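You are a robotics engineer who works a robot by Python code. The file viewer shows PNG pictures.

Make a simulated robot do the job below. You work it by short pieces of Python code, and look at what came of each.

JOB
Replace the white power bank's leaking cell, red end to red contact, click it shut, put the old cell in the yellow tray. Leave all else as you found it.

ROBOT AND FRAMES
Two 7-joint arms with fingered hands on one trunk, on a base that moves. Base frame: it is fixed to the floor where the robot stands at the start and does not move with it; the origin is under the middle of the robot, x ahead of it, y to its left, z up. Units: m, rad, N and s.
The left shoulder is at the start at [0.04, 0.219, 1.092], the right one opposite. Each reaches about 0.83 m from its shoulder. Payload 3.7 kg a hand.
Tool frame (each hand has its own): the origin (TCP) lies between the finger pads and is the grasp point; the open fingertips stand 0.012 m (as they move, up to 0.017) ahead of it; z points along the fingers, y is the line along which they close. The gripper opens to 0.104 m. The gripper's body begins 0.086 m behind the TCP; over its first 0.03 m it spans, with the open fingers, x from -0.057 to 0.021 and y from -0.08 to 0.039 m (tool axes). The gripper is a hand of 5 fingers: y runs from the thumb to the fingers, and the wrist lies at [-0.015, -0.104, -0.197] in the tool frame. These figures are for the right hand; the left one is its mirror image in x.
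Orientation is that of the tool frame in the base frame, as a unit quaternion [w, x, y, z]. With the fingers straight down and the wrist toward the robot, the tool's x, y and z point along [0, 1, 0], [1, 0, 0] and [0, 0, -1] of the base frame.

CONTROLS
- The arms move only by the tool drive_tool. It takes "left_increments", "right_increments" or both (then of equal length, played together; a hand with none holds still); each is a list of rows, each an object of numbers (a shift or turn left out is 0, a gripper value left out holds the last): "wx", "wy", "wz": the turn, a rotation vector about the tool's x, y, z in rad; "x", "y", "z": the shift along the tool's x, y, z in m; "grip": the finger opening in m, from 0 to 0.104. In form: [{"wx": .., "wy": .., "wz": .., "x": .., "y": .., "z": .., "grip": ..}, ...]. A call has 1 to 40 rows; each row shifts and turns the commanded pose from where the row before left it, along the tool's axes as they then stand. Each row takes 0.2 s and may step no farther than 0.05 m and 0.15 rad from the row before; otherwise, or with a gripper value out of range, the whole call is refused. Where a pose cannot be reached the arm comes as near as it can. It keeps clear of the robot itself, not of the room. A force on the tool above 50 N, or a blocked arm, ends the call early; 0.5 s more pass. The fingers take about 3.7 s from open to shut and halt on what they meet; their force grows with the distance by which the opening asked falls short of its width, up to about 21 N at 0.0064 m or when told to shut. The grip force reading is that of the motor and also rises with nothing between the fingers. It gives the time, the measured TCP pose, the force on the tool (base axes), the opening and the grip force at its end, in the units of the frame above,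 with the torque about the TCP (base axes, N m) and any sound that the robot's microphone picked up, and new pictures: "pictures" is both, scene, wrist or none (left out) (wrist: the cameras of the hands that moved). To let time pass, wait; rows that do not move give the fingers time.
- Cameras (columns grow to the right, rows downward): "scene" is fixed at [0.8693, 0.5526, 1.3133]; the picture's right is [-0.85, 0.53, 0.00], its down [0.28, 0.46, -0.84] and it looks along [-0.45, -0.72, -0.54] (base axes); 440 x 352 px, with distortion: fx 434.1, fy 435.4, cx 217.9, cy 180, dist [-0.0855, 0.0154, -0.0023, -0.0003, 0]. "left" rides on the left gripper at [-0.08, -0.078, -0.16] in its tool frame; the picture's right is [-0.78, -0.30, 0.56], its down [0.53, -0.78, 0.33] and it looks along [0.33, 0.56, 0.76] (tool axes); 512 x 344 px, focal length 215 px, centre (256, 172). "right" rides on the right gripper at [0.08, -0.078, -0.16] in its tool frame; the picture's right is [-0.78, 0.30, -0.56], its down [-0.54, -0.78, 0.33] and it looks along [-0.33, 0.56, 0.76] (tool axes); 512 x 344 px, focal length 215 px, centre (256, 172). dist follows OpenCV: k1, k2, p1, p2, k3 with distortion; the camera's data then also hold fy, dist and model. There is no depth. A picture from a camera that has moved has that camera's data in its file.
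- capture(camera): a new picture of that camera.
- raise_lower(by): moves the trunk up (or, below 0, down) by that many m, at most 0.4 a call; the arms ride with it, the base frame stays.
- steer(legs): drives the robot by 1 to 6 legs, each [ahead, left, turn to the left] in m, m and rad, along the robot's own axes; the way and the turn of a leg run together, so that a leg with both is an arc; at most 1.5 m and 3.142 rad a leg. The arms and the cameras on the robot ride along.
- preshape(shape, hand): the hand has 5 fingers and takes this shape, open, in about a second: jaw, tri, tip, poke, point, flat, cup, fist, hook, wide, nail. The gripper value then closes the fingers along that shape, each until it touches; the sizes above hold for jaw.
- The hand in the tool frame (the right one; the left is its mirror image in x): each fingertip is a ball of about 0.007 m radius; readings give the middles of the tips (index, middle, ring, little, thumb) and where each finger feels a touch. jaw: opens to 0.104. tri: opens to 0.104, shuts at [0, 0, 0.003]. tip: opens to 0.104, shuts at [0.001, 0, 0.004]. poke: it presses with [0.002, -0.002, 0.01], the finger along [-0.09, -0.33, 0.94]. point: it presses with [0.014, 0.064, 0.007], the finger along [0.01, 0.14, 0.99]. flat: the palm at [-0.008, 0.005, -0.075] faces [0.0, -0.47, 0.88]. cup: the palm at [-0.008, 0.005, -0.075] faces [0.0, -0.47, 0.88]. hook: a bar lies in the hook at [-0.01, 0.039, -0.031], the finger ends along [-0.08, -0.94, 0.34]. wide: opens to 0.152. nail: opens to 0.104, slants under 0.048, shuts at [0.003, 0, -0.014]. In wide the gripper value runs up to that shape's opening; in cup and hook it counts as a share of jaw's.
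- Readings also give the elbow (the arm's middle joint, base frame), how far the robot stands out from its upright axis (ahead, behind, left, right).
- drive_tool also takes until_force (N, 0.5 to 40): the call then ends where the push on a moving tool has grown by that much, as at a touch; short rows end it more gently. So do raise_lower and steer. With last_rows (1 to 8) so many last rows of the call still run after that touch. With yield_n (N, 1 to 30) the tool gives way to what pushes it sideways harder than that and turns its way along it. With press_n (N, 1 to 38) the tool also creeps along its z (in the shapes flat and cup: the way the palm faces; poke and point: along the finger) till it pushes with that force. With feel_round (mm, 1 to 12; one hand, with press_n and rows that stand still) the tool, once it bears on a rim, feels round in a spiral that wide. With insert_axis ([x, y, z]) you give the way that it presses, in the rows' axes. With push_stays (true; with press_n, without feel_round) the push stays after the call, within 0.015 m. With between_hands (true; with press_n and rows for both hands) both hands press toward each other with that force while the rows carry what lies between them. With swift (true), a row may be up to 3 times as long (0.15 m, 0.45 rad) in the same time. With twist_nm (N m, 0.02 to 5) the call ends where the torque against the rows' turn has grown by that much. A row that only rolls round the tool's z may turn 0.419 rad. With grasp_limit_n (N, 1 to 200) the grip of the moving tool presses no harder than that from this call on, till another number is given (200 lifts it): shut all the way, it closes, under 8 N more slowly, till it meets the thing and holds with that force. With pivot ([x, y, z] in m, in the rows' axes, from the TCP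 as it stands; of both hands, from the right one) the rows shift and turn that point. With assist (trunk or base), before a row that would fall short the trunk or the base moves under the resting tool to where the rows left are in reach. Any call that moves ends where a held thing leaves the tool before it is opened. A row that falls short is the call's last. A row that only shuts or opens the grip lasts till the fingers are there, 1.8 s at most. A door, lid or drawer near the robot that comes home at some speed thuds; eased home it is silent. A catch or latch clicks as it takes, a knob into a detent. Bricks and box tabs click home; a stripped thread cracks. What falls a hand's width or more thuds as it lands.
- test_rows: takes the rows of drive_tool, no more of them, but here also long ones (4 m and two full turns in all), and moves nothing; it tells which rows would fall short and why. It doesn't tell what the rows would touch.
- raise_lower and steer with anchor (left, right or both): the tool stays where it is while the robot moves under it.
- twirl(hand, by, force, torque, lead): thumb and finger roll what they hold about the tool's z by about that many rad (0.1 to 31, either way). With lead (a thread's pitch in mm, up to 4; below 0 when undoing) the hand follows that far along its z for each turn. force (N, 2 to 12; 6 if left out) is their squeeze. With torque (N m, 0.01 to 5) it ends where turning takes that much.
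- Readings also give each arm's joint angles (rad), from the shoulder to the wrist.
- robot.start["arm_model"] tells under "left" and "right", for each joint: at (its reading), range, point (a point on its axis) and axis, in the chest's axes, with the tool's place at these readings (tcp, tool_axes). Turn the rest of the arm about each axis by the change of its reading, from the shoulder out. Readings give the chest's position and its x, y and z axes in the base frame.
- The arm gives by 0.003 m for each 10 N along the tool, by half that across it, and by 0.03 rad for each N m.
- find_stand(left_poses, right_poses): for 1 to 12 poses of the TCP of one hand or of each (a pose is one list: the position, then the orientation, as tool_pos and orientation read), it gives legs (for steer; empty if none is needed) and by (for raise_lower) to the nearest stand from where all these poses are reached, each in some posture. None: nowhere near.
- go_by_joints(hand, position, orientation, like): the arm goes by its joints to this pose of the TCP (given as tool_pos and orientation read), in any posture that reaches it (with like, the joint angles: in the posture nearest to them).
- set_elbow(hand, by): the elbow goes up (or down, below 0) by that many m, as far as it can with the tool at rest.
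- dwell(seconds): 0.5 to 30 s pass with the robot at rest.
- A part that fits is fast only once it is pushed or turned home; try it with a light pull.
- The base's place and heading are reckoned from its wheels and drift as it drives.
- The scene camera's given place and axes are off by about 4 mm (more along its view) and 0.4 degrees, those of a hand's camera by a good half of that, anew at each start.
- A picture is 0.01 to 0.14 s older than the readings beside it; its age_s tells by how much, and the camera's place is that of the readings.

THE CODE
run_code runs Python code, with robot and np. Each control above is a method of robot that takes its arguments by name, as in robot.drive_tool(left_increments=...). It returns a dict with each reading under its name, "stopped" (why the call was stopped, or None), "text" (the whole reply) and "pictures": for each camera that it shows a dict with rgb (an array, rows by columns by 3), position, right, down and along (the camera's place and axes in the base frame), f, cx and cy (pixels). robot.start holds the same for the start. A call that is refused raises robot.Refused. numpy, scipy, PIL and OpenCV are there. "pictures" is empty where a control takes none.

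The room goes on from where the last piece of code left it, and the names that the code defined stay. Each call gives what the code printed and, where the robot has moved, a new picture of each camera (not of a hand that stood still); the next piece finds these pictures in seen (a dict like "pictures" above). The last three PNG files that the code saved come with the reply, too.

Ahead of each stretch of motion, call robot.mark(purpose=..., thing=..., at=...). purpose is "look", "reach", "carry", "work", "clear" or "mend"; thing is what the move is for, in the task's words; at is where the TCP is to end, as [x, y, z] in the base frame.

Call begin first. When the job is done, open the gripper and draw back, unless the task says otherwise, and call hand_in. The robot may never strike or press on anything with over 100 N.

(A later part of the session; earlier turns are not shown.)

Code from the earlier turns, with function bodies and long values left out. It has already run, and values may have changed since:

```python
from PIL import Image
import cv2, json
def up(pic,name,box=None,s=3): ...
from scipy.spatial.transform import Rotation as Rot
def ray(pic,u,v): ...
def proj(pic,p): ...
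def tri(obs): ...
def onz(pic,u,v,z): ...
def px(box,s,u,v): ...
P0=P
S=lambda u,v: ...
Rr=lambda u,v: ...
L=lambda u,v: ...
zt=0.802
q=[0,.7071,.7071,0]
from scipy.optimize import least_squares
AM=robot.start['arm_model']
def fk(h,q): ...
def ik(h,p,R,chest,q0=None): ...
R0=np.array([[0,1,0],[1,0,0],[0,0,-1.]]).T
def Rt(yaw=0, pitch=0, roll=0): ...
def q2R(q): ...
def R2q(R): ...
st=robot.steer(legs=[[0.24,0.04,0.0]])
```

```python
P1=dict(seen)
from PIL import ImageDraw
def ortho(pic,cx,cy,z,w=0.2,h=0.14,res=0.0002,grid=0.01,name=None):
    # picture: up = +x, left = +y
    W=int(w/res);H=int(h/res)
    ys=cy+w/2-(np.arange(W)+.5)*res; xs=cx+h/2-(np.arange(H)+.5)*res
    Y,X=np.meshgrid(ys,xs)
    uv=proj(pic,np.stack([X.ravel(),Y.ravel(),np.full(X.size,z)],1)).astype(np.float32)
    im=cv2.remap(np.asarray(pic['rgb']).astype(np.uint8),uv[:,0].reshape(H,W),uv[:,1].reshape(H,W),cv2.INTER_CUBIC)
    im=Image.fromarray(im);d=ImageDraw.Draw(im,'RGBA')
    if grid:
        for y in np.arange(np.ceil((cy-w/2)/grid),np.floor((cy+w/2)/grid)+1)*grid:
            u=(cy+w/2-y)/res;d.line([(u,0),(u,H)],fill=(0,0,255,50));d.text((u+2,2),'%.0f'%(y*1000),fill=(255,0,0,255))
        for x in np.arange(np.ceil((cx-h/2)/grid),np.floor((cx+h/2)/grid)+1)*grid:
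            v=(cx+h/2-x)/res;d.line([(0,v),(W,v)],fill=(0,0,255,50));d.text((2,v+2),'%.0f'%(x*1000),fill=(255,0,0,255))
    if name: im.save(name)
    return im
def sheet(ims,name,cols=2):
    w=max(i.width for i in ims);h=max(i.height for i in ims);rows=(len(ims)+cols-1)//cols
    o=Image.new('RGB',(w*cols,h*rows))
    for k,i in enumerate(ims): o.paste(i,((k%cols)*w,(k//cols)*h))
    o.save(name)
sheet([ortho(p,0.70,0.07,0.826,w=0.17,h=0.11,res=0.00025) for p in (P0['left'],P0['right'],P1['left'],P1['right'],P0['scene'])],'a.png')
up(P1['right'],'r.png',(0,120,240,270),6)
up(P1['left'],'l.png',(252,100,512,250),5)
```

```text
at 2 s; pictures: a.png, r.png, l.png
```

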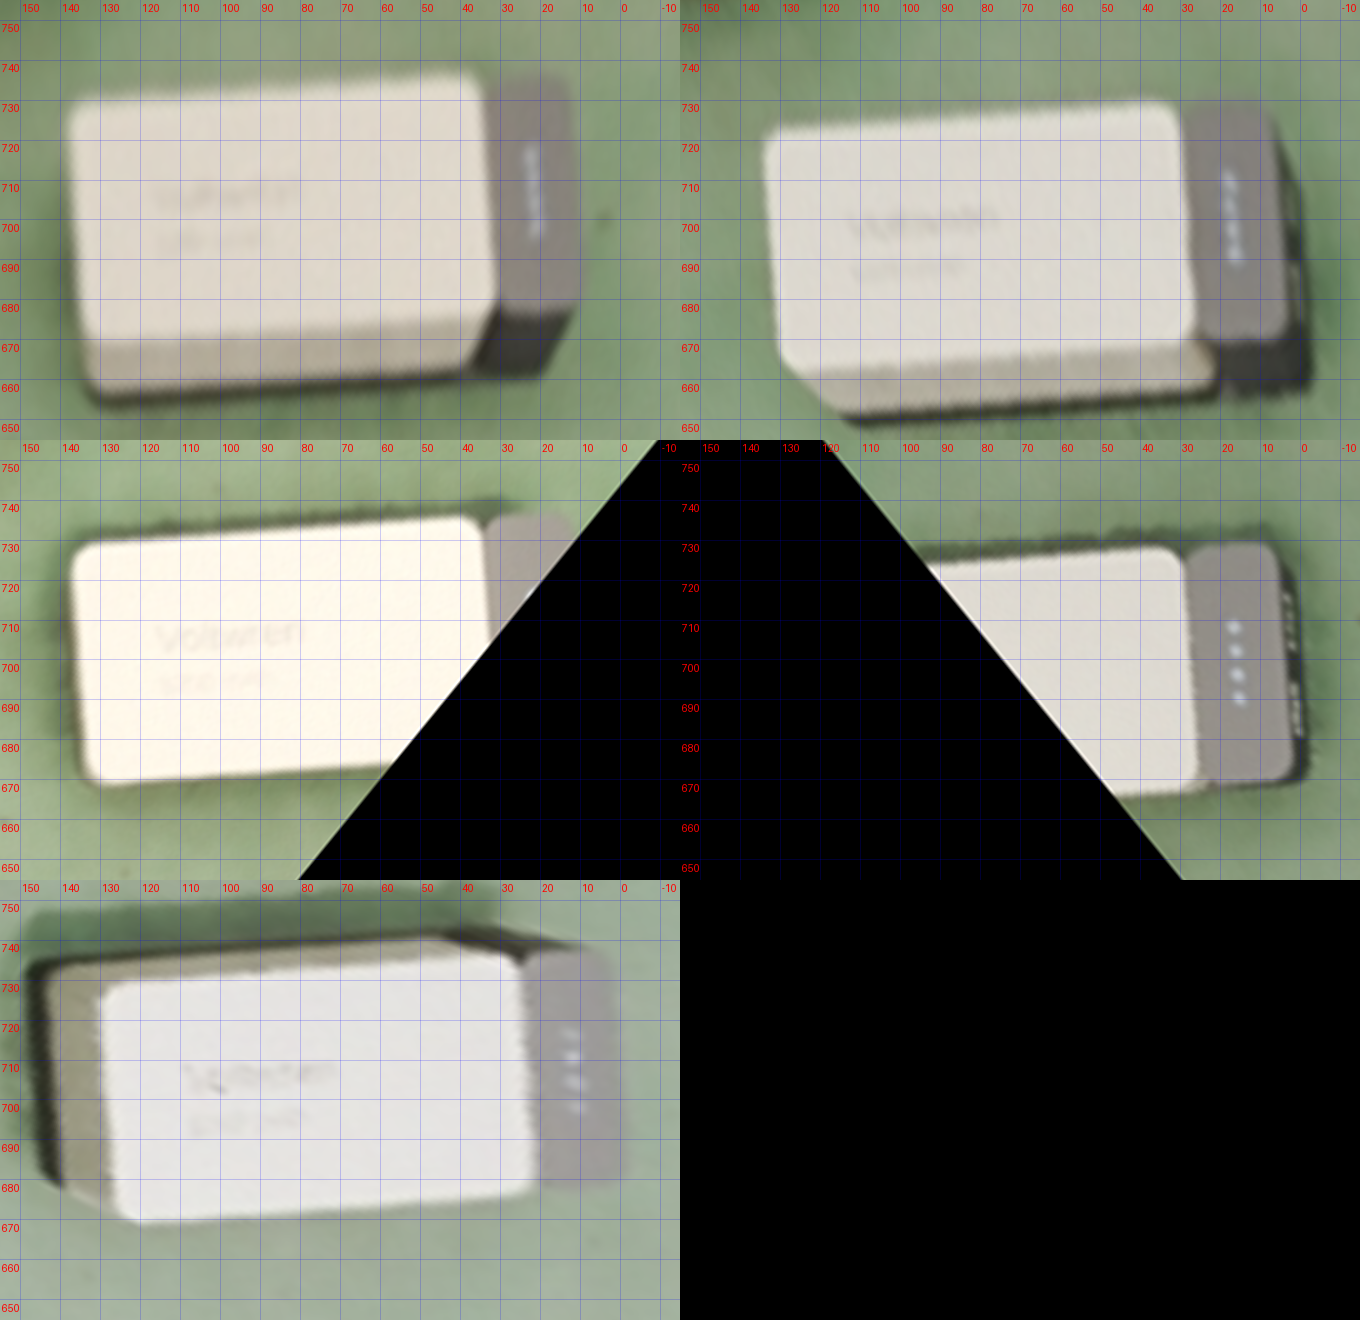

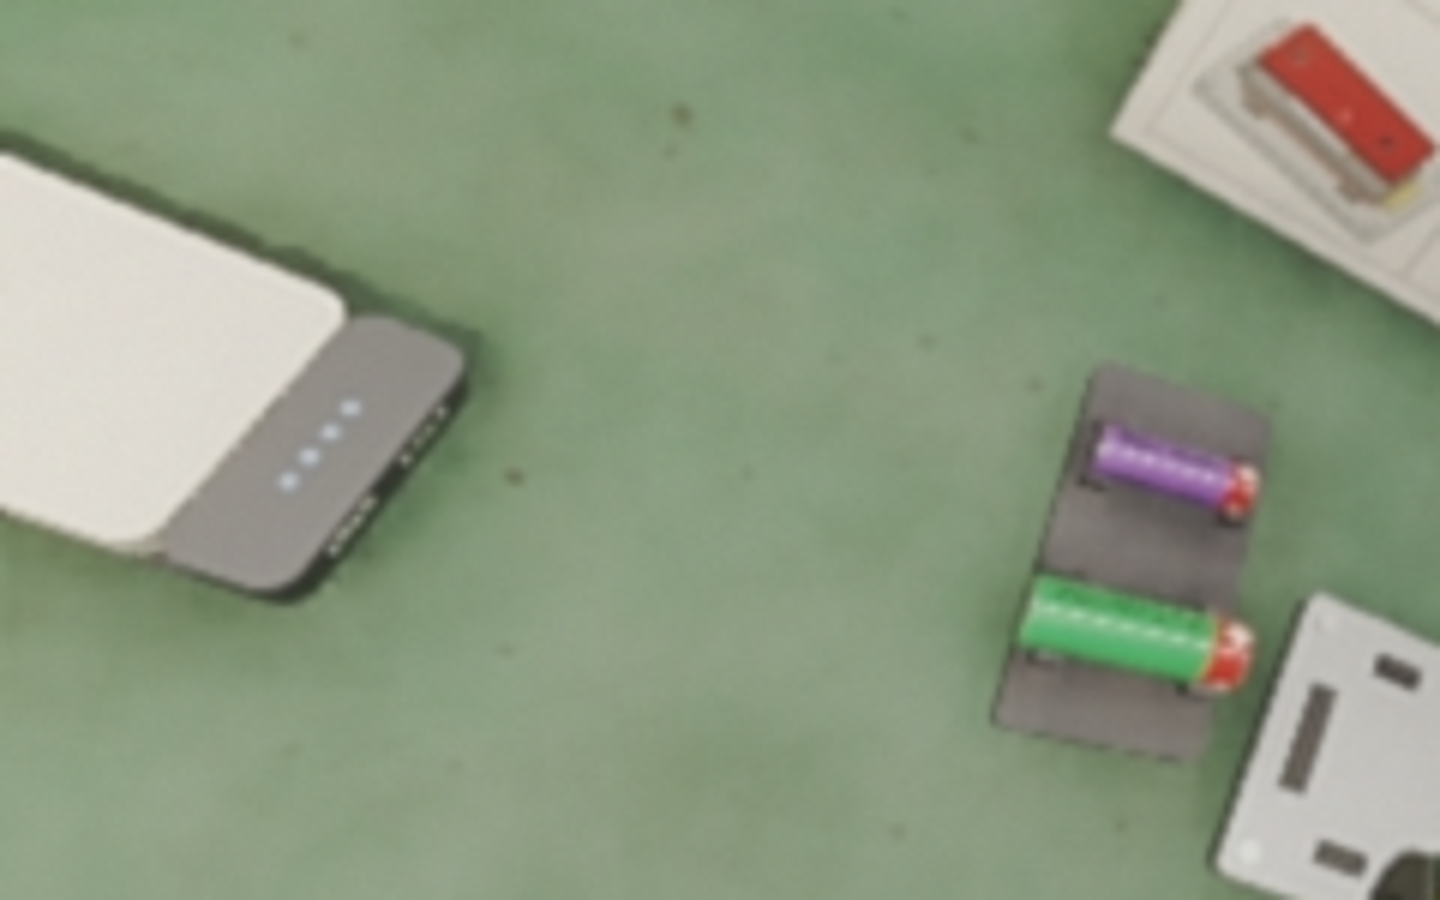

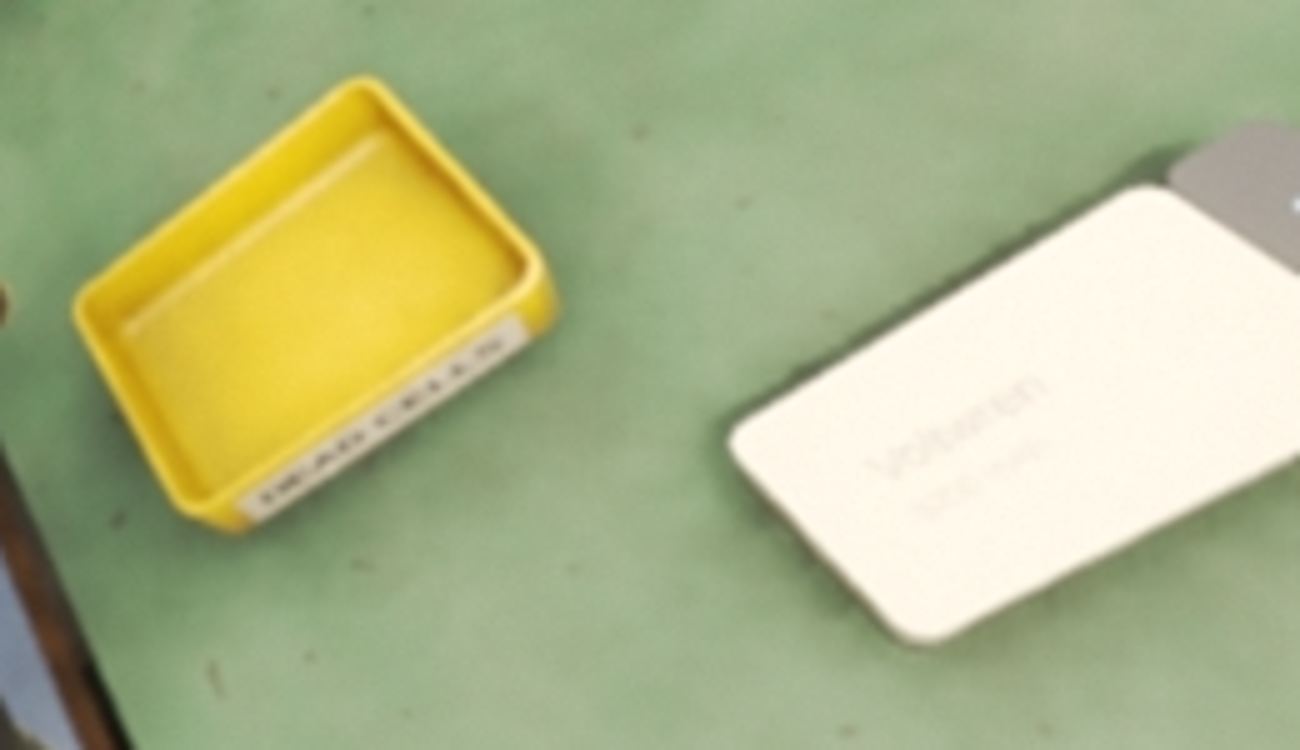

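```python
def pose(h,s=None):
    s=s or st
    return np.array(s[h+'_tool_pos'],float),q2R(s[h+'_orientation'])
def tipview(h,pic,s,box,sc=8):
    p,R=pose(h,s)
    im=Image.fromarray(np.asarray(pic['rgb']).astype(np.uint8)).crop(box);im=im.resize((im.width*sc,im.height*sc),Image.BICUBIC);d=ImageDraw.Draw(im)
    for t in s[h+'_fingertips']:
        w=p+R@np.array(t);u,v=proj(pic,w)[0];r=0.007/((w-pic['position'])@pic['along'])*pic['f']*sc
        u=(u+.5-box[0])*sc;v=(v+.5-box[1])*sc
        d.ellipse([u-r,v-r,u+r,v+r],outline=(255,0,0))
    return im
sheet([tipview('left',P1['left'],st,(205,130,305,305),6),tipview('right',P1['right'],st,(205,130,305,305),6)],'a.png')
for h in ('left','right'):
    for s,PP in((robot.start,P0),(st,P1)):
        p,R=pose(h,s);pic=PP[h]
        print(h,(R.T@(pic['position']-p)).round(4),(R.T@pic['right']).round(4),(R.T@pic['down']).round(4),(R.T@pic['along']).round(4))
from scipy.spatial.transform import Slerp
from scipy.interpolate import PchipInterpolator
def path(p0,Ra,wps,n=None,v=0.03,w=0.11):
    """smooth path through waypoints [(p,R)], eased; returns list of poses"""
    ps=[np.array(p0,float)]+[np.array(a[0],float) for a in wps];Rs=[Ra]+[a[1] for a in wps]
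    seg=[max(np.linalg.norm(ps[i+1]-ps[i])/v,Rot.from_matrix(Rs[i].T@Rs[i+1]).magnitude()/w,1e-3) for i in range(len(wps))]
    s=np.r_[0,np.cumsum(seg)]
    if n is None: return max(2,int(np.ceil(s[-1]*1.35)))
    t=np.arange(1,n+1)/n;e=t-0.45*np.sin(2*np.pi*t)/(2*np.pi)*0.75
    e=np.clip(e*s[-1],0,s[-1])
    pi=PchipInterpolator(s,np.array(ps));sl=Slerp(s,Rot.from_matrix(Rs))
    return [(pi(x),sl(x).as_matrix()) for x in e]
def torows(p,R,poses,g0=None,g1=None):
    rows=[]
    for i,(q,Q) in enumerate(poses):
        d=R.T@(q-p);w=Rot.from_matrix(R.T@Q).as_rotvec()
        r=dict(x=float(d[0]),y=float(d[1]),z=float(d[2]),wx=float(w[0]),wy=float(w[1]),wz=float(w[2]))
        if g1 is not None: r['grip']=float(g1)
        rows.append(r);p,R=q,Q
    return rows
LOG=[]
def brief(s,hs=('left','right')):
    print('t',s['t'],'stopped:',s['stopped'])
    for h in hs:
        p,R=pose(h,s);e=Rot.from_matrix(R@R0.T).as_euler('ZYX',degrees=True).round(1)
        print(' ',h,p,'ypr',e,'F',s[h+'_wrist_force'],'M',s[h+'_moment'],'w',s[h+'_gripper_width'],'gf',s[h+'_grasp_force'])
    known=set(robot.start.keys())
    for l in s['text'].split('\n'):
        if l.split(':')[0] not in known: print('  >>',l)
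def drive(**k):
    global st
    st=robot.drive_tool(**k);LOG.append(st);brief(st);return st
def plan(left=None,right=None,gl=None,gr=None,v=0.03,w=0.11,n=None):
    T={h:x for h,x in(('left',left),('right',right)) if x}
    n=n or max(path(*pose(h),x,None,v,w) for h,x in T.items())
    return {h+'_increments':torows(*pose(h),path(*pose(h),x,n,v,w),None,gl if h=='left' else gr) for h,x in T.items()}
def shift(h,d,n=1,grip=None):
    d=pose(h)[1].T@np.array(d,float)/n
    return [dict(x=float(d[0]),y=float(d[1]),z=float(d[2]),**({} if grip is None else {'grip':grip})) for _ in range(n)]
RH=Rt(70,-19.5)
tipP=np.array([0.002,-0.002,0.01])
pl=plan(left=[([0.703,0.082,0.875],Rt(3.9))],right=[(np.array([0.701,0.018,0.866])-RH@tipP,RH)],gl=0.085)
print(len(pl['left_increments']),robot.test_rows(**pl)['text'])
```

```text
left [-0.0811 -0.0745 -0.1606] [-0.7755 -0.295   0.5583] [ 0.535  -0.7766  0.3326] [0.3355 0.5565 0.76  ]
left [-0.0801 -0.0747 -0.1597] [-0.777  -0.2953  0.556 ] [ 0.5332 -0.7781  0.3318] [0.3346 0.5542 0.7621]
right [ 0.0828 -0.0772 -0.1602] [-0.7768  0.2964 -0.5557] [-0.5341 -0.7777  0.3316] [-0.3339  0.5544  0.7624]
right [ 0.0808 -0.0776 -0.1596] [-0.7761  0.2988 -0.5553] [-0.5355 -0.7772  0.3302] [-0.333   0.5537  0.7633]
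16 every row is in reach
left fingertips at the last pose, as now bent (base frame): [[0.76, 0.081, 0.874], [0.76, 0.098, 0.873], [0.76, 0.115, 0.877], [0.756, 0.129, 0.896], [0.643, 0.078, 0.875]]
right fingertips at the last pose, as now bent (base frame): [[0.714, 0.07, 0.894], [0.73, 0.065, 0.893], [0.746, 0.058, 0.897], [0.757, 0.045, 0.914], [0.682, -0.036, 0.856]]
at 2 s; pictures: scene, a.png
```

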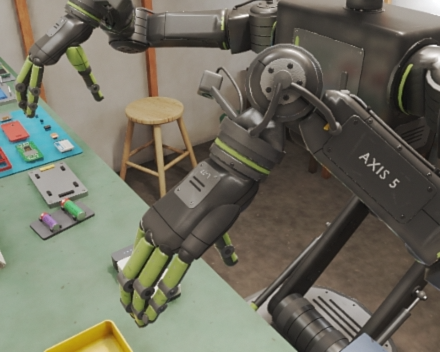

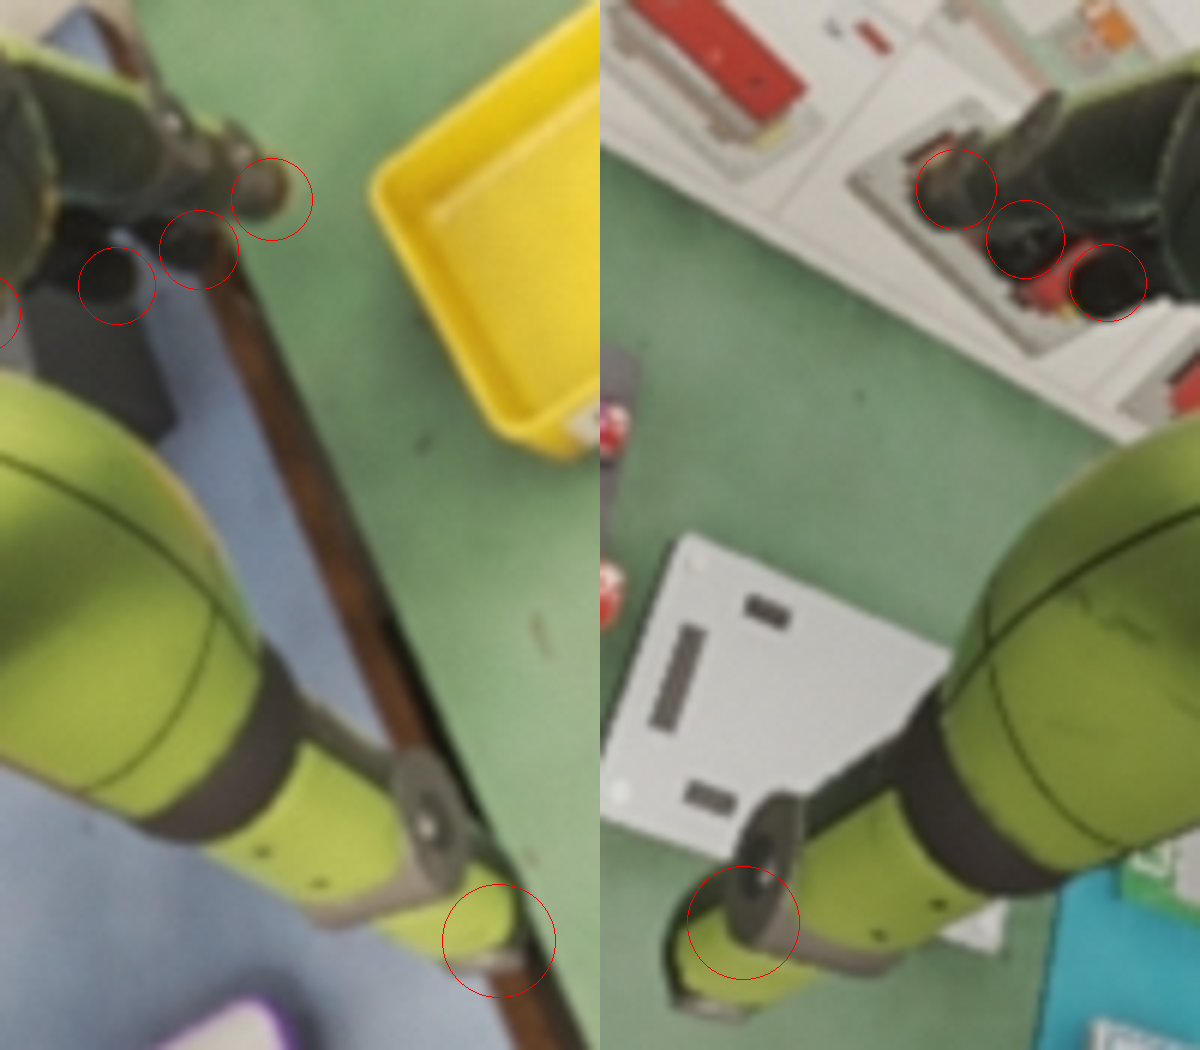

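```python
S1=st
VIEWS=[(h,P0[h],robot.start) for h in('left','right')]+[(h,P1[h],S1) for h in('left','right')]
robot.mark(purpose='reach',thing="white power bank's cover",at=[0.703,0.082,0.875])
st=robot.preshape(shape='poke',hand='right')
st=robot.preshape(shape='tri',hand='left')
pl=plan(left=[([0.703,0.082,0.875],Rt(3.9))],right=[(np.array([0.701,0.012,0.866])-RH@tipP,RH)],gl=0.085)
drive(**pl)
print(st['text'])
```

```text
t 11.3 stopped: None
  left [0.7021 0.0824 0.8768] ypr [ 3.9  0.  -0.3] F [-0.7, -0.2, 0.3] M [0.01, -0.01, -0.02] w 0.0861 gf 0.1
  right [0.7017 0.0103 0.8771] ypr [ 69.9 -19.3   0. ] F [-0.2, 0.7, 0.0] M [-0.01, 0.02, -0.01] w 0.0 gf 0.1
  >> left joints allow a turn about the tool's z of: [4.014, -1.745]
  >> right joints allow a turn about the tool's z of: [1.92, -0.873]
t: 11.3
left_tool_pos: [0.7021, 0.0824, 0.8768]
left_orientation: [0.002, 0.683, 0.731, -0.002]
left_wrist_force: [-0.7, -0.2, 0.3]
left_moment: [0.01, -0.01, -0.02]
left_gripper_width: 0.0861
left_grasp_force: 0.1
left_shape: tri
left_fingertips: [[-0.0089, 0.0486, 0.0032], [0.009, 0.0497, 0.0035], [0.025, -0.0073, -0.0546], [0.0371, -0.0083, -0.0623], [-0.0001, -0.0501, 0.0035]]
left_joint angles: [1.103, 0.374, -1.11, 1.993, 0.579, -1.866, 1.279]
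left_elbow: [0.5435, 0.3571, 0.9631]
right_tool_pos: [0.7017, 0.0103, 0.8771]
right_orientation: [0.029, 0.172, 0.971, 0.165]
right_wrist_force: [-0.2, 0.7, 0.0]
right_moment: [-0.01, 0.02, -0.01]
right_gripper_width: 0.0
right_grasp_force: 0.1
right_shape: poke
right_fingertips: [[0.003, 0.0008, 0.0024], [-0.0093, -0.004, -0.0462], [-0.0243, -0.0064, -0.0555], [-0.037, -0.0079, -0.0616], [0.0057, -0.0033, -0.0414]]
right_joint angles: [2.105, 0.51, -2.532, 1.874, -2.169, -0.234, -2.332]
right_elbow: [0.5233, -0.3233, 1.2217]
left joints allow a turn about the tool's z of: [4.014, -1.745]
right joints allow a turn about the tool's z of: [1.92, -0.873]
trunk travel left (down, up): [-0.33, 0.142]
robot x, y, heading: [0.233, 0.0371, 0.002]
stands out: [0.545, 0.384, 0.387, 0.44]
chest position: [0.2331, 0.04, 1.0916]
chest axes: [[1.0, -0.0015, -0.0021], [0.0015, 1.0, 0.0003], [0.0021, -0.0003, 1.0]]
at 11 s; pictures: scene, right, left
```

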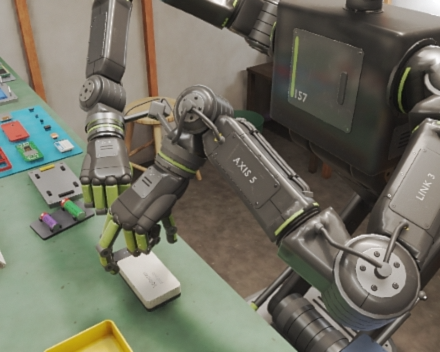

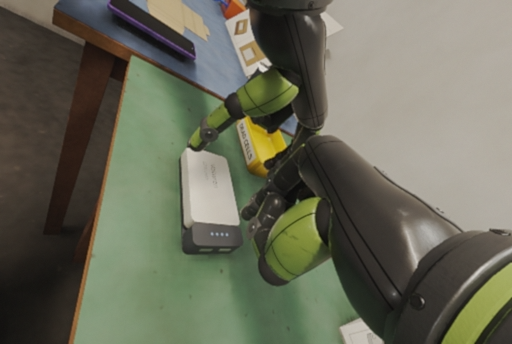

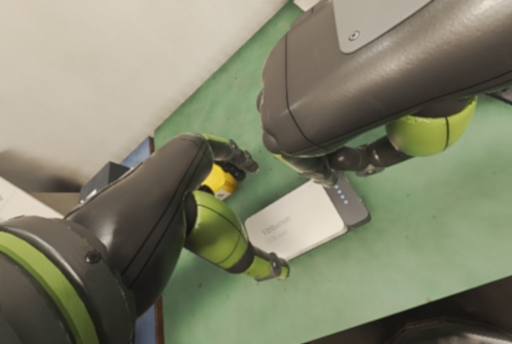

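```python
P2=dict(seen);S2=st
VIEWS+=[(h,P2[h],S2) for h in('left','right')]
sheet([ortho(p,0.70,0.07,0.826,w=0.17,h=0.11,res=0.00025) for p in (P2['left'],P2['right'])],'a.png')
up(P2['right'],'r.png',(150,120,290,280),7)
up(P2['left'],'l.png',(210,130,390,290),7)
```

```text
at 11 s; pictures: a.png, r.png, l.png
```

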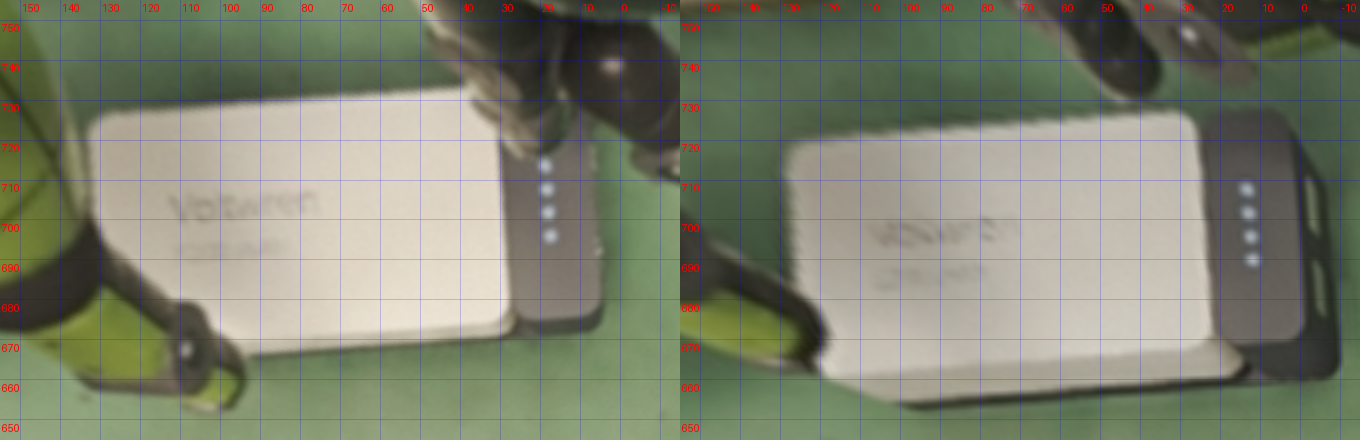

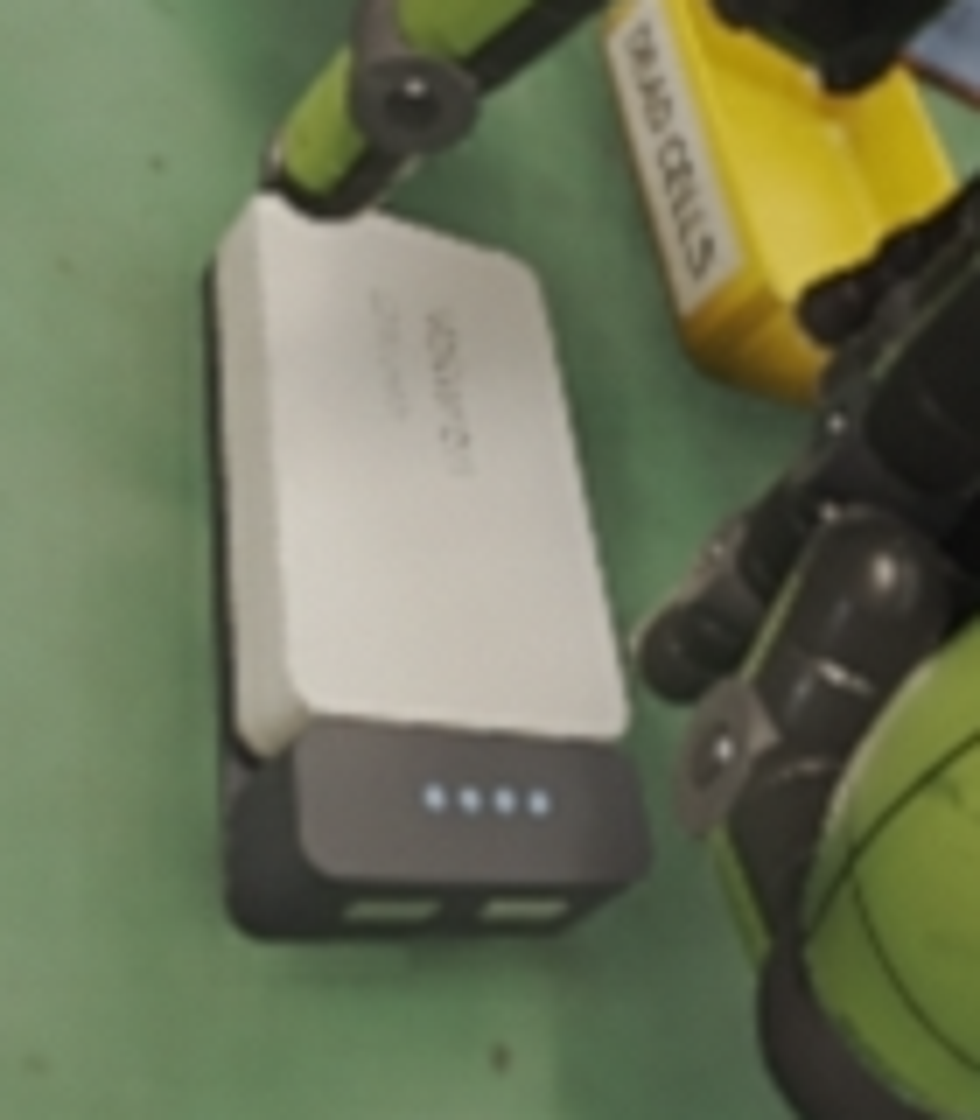

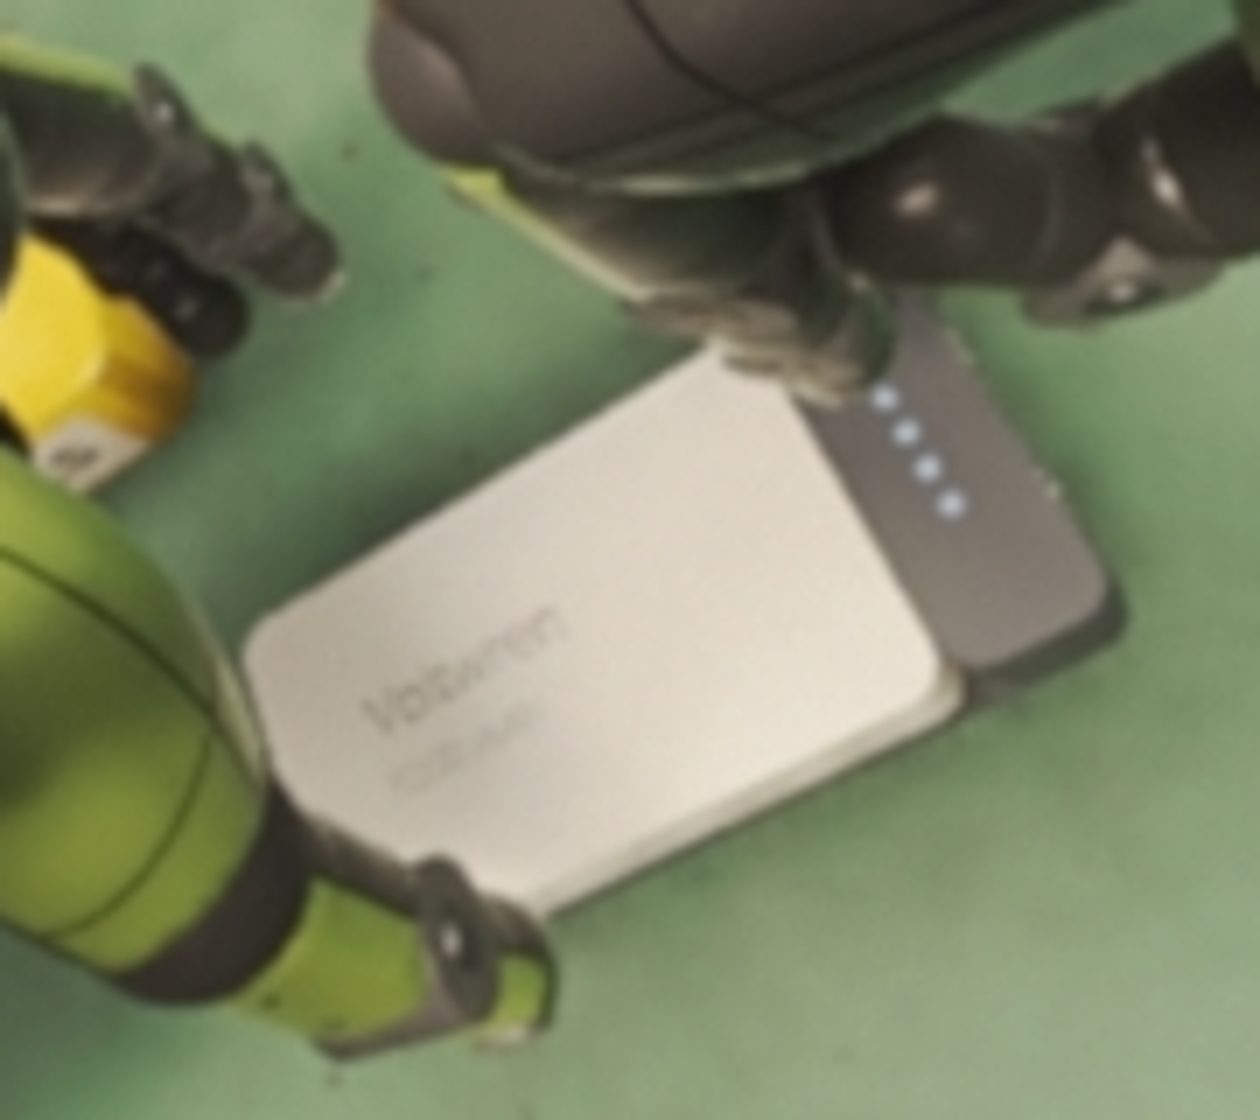

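```python
from scipy import ndimage as ndi
def spots(pic,thr=4.0):
    rgb=np.asarray(pic['rgb']).astype(float);g=rgb[...,1]
    dog=ndi.gaussian_filter(g,2.5)-ndi.gaussian_filter(g,0.9)
    sm=np.stack([ndi.gaussian_filter(rgb[...,i],1.5) for i in range(3)],-1)
    green=(sm[...,1]>sm[...,0]+8)&(sm[...,1]>sm[...,2]+12)&(sm[...,1]>85)&(sm[...,1]<sm[...,0]+55)
    green=ndi.binary_erosion(ndi.binary_closing(green,iterations=2),iterations=6)
    mx=(dog==ndi.maximum_filter(dog,5))&(dog>thr)&green
    out=[]
    for v,u in zip(*np.nonzero(mx)):
        du=.5*(dog[v,u-1]-dog[v,u+1])/(dog[v,u-1]-2*dog[v,u]+dog[v,u+1]);dv=.5*(dog[v-1,u]-dog[v+1,u])/(dog[v-1,u]-2*dog[v,u]+dog[v+1,u])
        out.append((u+du,v+dv,dog[v,u]))
    return out
for h,pic,s in VIEWS+[('scene',P0['scene'],None)]:
    sp=spots(pic);print(h,len(sp),sorted([(int(onz(pic,u,v,0.801)[0]*1000),int(onz(pic,u,v,0.801)[1]*1000),int(a)) for u,v,a in sp]))
    if s: 
        p,R=pose(h,s);print('   ',(R.T@(pic['position']-p)).round(4))
```

```text
left 5 [(597, 374, 14), (685, 246, 6), (809, 308, 4), (824, 20, 8), (830, 97, 4)]
    [-0.0811 -0.0745 -0.1606]
right 12 [(606, -432, 6), (609, -397, 22), (635, -418, 20), (636, -233, 6), (640, -389, 11), (653, 150, 4), (658, -378, 4), (660, -186, 4), (662, -446, 21), (715, -10, 5), (818, 17, 9), (822, 95, 4)]
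    [ 0.0828 -0.0772 -0.1602]
left 29 [(600, 270, 13), (646, 119, 5), (659, 199, 5), (660, 152, 8), (683, 245, 14), (706, 245, 4), (721, 184, 4), (732, 263, 6), (742, 295, 10), (751, 236, 5), (766, 426, 13), (770, 417, 12), (778, 407, 13), (790, 90, 5), (806, 306, 9), (813, 15, 5), (823, 20, 13), (825, 463, 4), (827, 97, 7), (845, 425, 15), (855, 432, 15), (865, -41, 6), (878, 454, 20), (926, 180, 6), (931, 135, 5), (972, -10, 4), (972, 223, 4), (1014, 97, 9), (1021, 316, 5)]
    [-0.0801 -0.0747 -0.1597]
right 36 [(621, -83, 4), (636, -235, 6), (656, -379, 7), (659, -187, 8), (663, -229, 5), (676, -132, 4), (679, -34, 4), (699, -185, 4), (714, -12, 13), (761, -391, 11), (767, -371, 13), (775, -356, 12), (782, 87, 5), (785, -344, 10), (791, -339, 7), (794, -70, 5), (799, -102, 5), (803, -333, 18), (805, 11, 4), (814, -328, 19), (816, 15, 13), (820, 94, 8), (823, -329, 15), (826, -349, 13), (837, -394, 7), (839, -358, 18), (856, -343, 10), (859, -45, 5), (861, -250, 5), (920, 178, 7), (926, 133, 7), (966, 221, 5), (968, -14, 4), (1010, 94, 10), (1065, 144, 10), (1125, -1846, 6)]
    [ 0.0808 -0.0776 -0.1596]
left 26 [(644, 117, 5), (653, -11, 4), (657, 197, 5), (661, -38, 5), (676, -91, 4), (680, 242, 9), (685, -31, 7), (698, 208, 14), (701, 184, 12), (705, 175, 11), (709, 171, 11), (711, -68, 4), (712, -65, 5), (713, -80, 25), (714, -61, 7), (719, -85, 29), (735, -120, 9), (764, 188, 16), (779, 203, 17), (787, 88, 6), (824, 95, 8), (925, 176, 4), (928, 133, 4), (952, 1037, 4), (984, 1102, 4), (1012, 95, 7)]
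    [-0.0814 -0.0764 -0.1588]
right 30 [(591, 263, 6), (638, 112, 4), (647, -17, 5), (652, 145, 7), (655, -43, 6), (674, 239, 8), (675, 173, 9), (678, 182, 10), (680, -37, 8), (714, -15, 15), (716, 255, 8), (726, -18, 4), (738, -55, 6), (775, -56, 5), (793, -72, 10), (801, 1, 10), (804, -4, 11), (816, -12, 11), (826, 44, 22), (833, -18, 17), (833, 444, 13), (843, 416, 12), (847, 57, 20), (851, 37, 9), (856, -11, 17), (857, 62, 20), (867, 18, 5), (867, 68, 21), (891, 80, 22), (1051, 644, 12)]
    [ 0.0798 -0.0774 -0.1586]
scene 11 [(598, 265, 11), (738, 123, 10), (739, 99, 9), (740, 88, 6), (741, 67, 7), (742, 53, 7), (745, 30, 5), (746, 14, 7), (825, 9, 11), (828, 89, 7), (868, -52, 4)]
at 11 s; pictures: none, as the robot has not moved
```

```python
seeds=np.array([(596,267),(642,116),(656,196),(656,149),(679,242),(786,88),(809,13),(819,17),(823,95),(862,-43),(923,178),(928,134),(970,-12),(969,222),(1012,95),(636,-234),(659,-187),(715,-12),(681,-34),(650,-14),(658,-40),(794,-71),(807,307)])/1000
class V: pass
VW=[]
def addview(h,pic,s,stand,tol=0.008,z=0.801):
    o=V();o.h=h;o.pic=pic;o.s=s;o.stand=stand;o.obs={}
    for u,v,a in spots(pic,3.5):
        p=onz(pic,u,v,z)[:2]+(np.array([-.005,.008]) if h=='scene' else np.array([-.003,-.002]) if h=='left' else np.array([.003,.002]));d=np.linalg.norm(seeds-p,axis=1);k=int(d.argmin())
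        if d[k]<tol*0.7: o.obs['s%d'%k]=(u,v)
    VW.append(o);return o
for i,(h,pic,s) in enumerate(VIEWS): addview(h,pic,s,0 if i<2 else 1)
addview('scene',P0['scene'],None,0)
def peak(pic,u,v,ch=2,sg=0.8):
    g=ndi.gaussian_filter(np.asarray(pic['rgb'])[...,ch].astype(float),sg);u=int(round(u));v=int(round(v))
    w=g[v-1:v+2,u-1:u+2];a,b=np.unravel_index(w.argmax(),w.shape);v+=a-1;u+=b-1
    return (u+.5*(g[v,u-1]-g[v,u+1])/(g[v,u-1]-2*g[v,u]+g[v,u+1]),v+.5*(g[v-1,u]-g[v+1,u])/(g[v-1,u]-2*g[v,u]+g[v+1,u]))
for k,uv in enumerate([(289,481),(310,457),(331,432),(351,407)]): VW[3].obs['led%d'%k]=peak(VW[3].pic,*px((0,120),6,*uv))
for k,uv in enumerate([(951,504),(928,468),(906,433),(884,398)]): VW[4].obs['led%d'%k]=peak(VW[4].pic,*px((210,130),7,*uv))
for k,uv in enumerate([(435,797),(471,800),(506,801),(540,803)]): VW[5].obs['led%d'%k]=peak(VW[5].pic,*px((150,120),7,*uv))
for i in (3,4,5): VW[i].obs['ledm']=tuple(np.mean([VW[i].obs['led1'],VW[i].obs['led2']],0))
VW[0].obs['ledm']=L(962,256)[1:];VW[1].obs['ledm']=Rr(522,384)[1:];VW[6].obs['ledm']=S(648,603)[1:]
def corr(pic,c,n=np.zeros(6),b=None):
    C=np.stack([pic['right'],pic['down'],pic['along']],1);p=np.array(pic['position'])+C@(c[:3]+n[:3]);C=C@Rot.from_rotvec(c[3:]+n[3:]).as_matrix()
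    if b is not None:
        Rb=Rot.from_rotvec([0,0,b[2]]).as_matrix();p=Rb@p+np.r_[b[:2],0];C=Rb@C
    o=dict(pic);o.update(position=p,right=C[:,0],down=C[:,1],along=C[:,2]);return o
CI={'left':0,'right':1,'scene':2}
def BA(zprior=None,verbose=True):
    global CAL,PTS,ZT
    names=sorted({k for o in VW for k in o.obs if sum(k in w.obs for w in VW)>1})
    X0=np.array([tri([(o.pic,)+tuple(o.obs[k]) for o in VW if k in o.obs])[0] if k[0]!='s' else np.r_[seeds[int(k[1:])],.801] for k in names])
    nv=len(VW)
    def un(x): return x[:18].reshape(3,6),x[18:21],x[21],x[22:22+6*nv].reshape(nv,6),x[22+6*nv:].reshape(-1,3)
    iss=np.array([k[0]=='s' for k in names])
    def f(x):
        c,b,z,n,X=un(x);r=[(c/np.array([[.002]*3+[.004]*3]*2+[[.004]*3+[.007]*3])).ravel(),b/[.003,.003,.004],(n/np.array([.0005]*3+[.0015]*3)).ravel(),(X[iss,2]-z)/.0002]
        if zprior: r.append([(X[names.index(k),2]-v)/.0007 for k,v in zprior.items()])
        for i,o in enumerate(VW):
            ks=[k for k in o.obs if k in names]
            if not ks: continue
            pc=corr(o.pic,c[CI[o.h]],n[i],b if o.stand==0 else None)
            e=((proj(pc,X[[names.index(k) for k in ks]])-np.array([o.obs[k] for k in ks]))/.3).ravel();o.e=e*.3;o.pc=pc
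            r.append(e/(1+(e/2.5)**2)**.25)
        return np.concatenate(r)
    x0=np.r_[np.zeros(21),.801,np.zeros(6*nv),X0.ravel()]
    s=least_squares(f,x0,x_scale=.001);f(s.x);c,b,z,n,X=un(s.x);sd=np.sqrt(np.diag(np.linalg.inv(s.jac.T@s.jac)))
    CAL={h:c[i] for h,i in CI.items()};PTS=dict(zip(names,X));ZT=z
    if verbose:
        print('cal',(c*1000).round(1),'sd',(un(sd)[0]*1000).round(1),'drift',(b*1000).round(1),'z',z.round(4),sd[21].round(4))
        print([(o.h,len(o.obs),round(float(np.sqrt(np.mean(o.e**2))),2)) for o in VW if o.obs])
        print({k:(v.round(4),un(sd)[4][names.index(k)].round(4)) for k,v in PTS.items() if k[0]!='s'})
BA()
sheet([ortho(o.pc,0.70,0.07,PTS['ledm'][2],w=0.17,h=0.11,res=0.00025) for o in VW[2:]],'a.png')
sheet([tipview('left',corr(P2['left'],CAL['left']),S2,(210,130,390,290),5),tipview('right',corr(P2['left'],CAL['left']),S2,(210,130,390,290),5),tipview('left',corr(P2['right'],CAL['right']),S2,(150,120,290,280),5),tipview('right',corr(P2['right'],CAL['right']),S2,(150,120,290,280),5)],'b.png')
```

```text
cal [[ 2.   2.  -4.2 -0.   3.4  0.6]
 [-0.1 -2.3  1.6 -4.2  3.3  0.6]
 [-0.1  2.9  1.  -3.5  5.8  2.2]] sd [[1.1 1.1 1.2 1.9 1.9 2.1]
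 [1.2 0.9 1.  2.1 2.3 1.9]
 [2.7 2.8 2.7 3.3 3.4 4.1]] drift [-3.  -2.1  1.9] z 0.7986 0.0016
[('left', 5, 0.16), ('right', 7, 0.11), ('left', 16, 0.12), ('right', 20, 0.1), ('left', 16, 0.17), ('right', 15, 0.09), ('scene', 6, 0.09)]
{'led0': (array([0.6932, 0.0152, 0.8227]), array([0.0008, 0.0009, 0.0017])), 'led1': (array([0.6992, 0.0157, 0.8226]), array([0.0008, 0.0009, 0.0017])), 'led2': (array([0.7051, 0.016 , 0.8229]), array([0.0008, 0.0009, 0.0017])), 'led3': (array([0.711 , 0.0164, 0.8229]), array([0.0009, 0.0009, 0.0017])), 'ledm': (array([0.7021, 0.0159, 0.8226]), array([0.0008, 0.0009, 0.0016]))}
at 11 s; pictures: a.png, b.png
```

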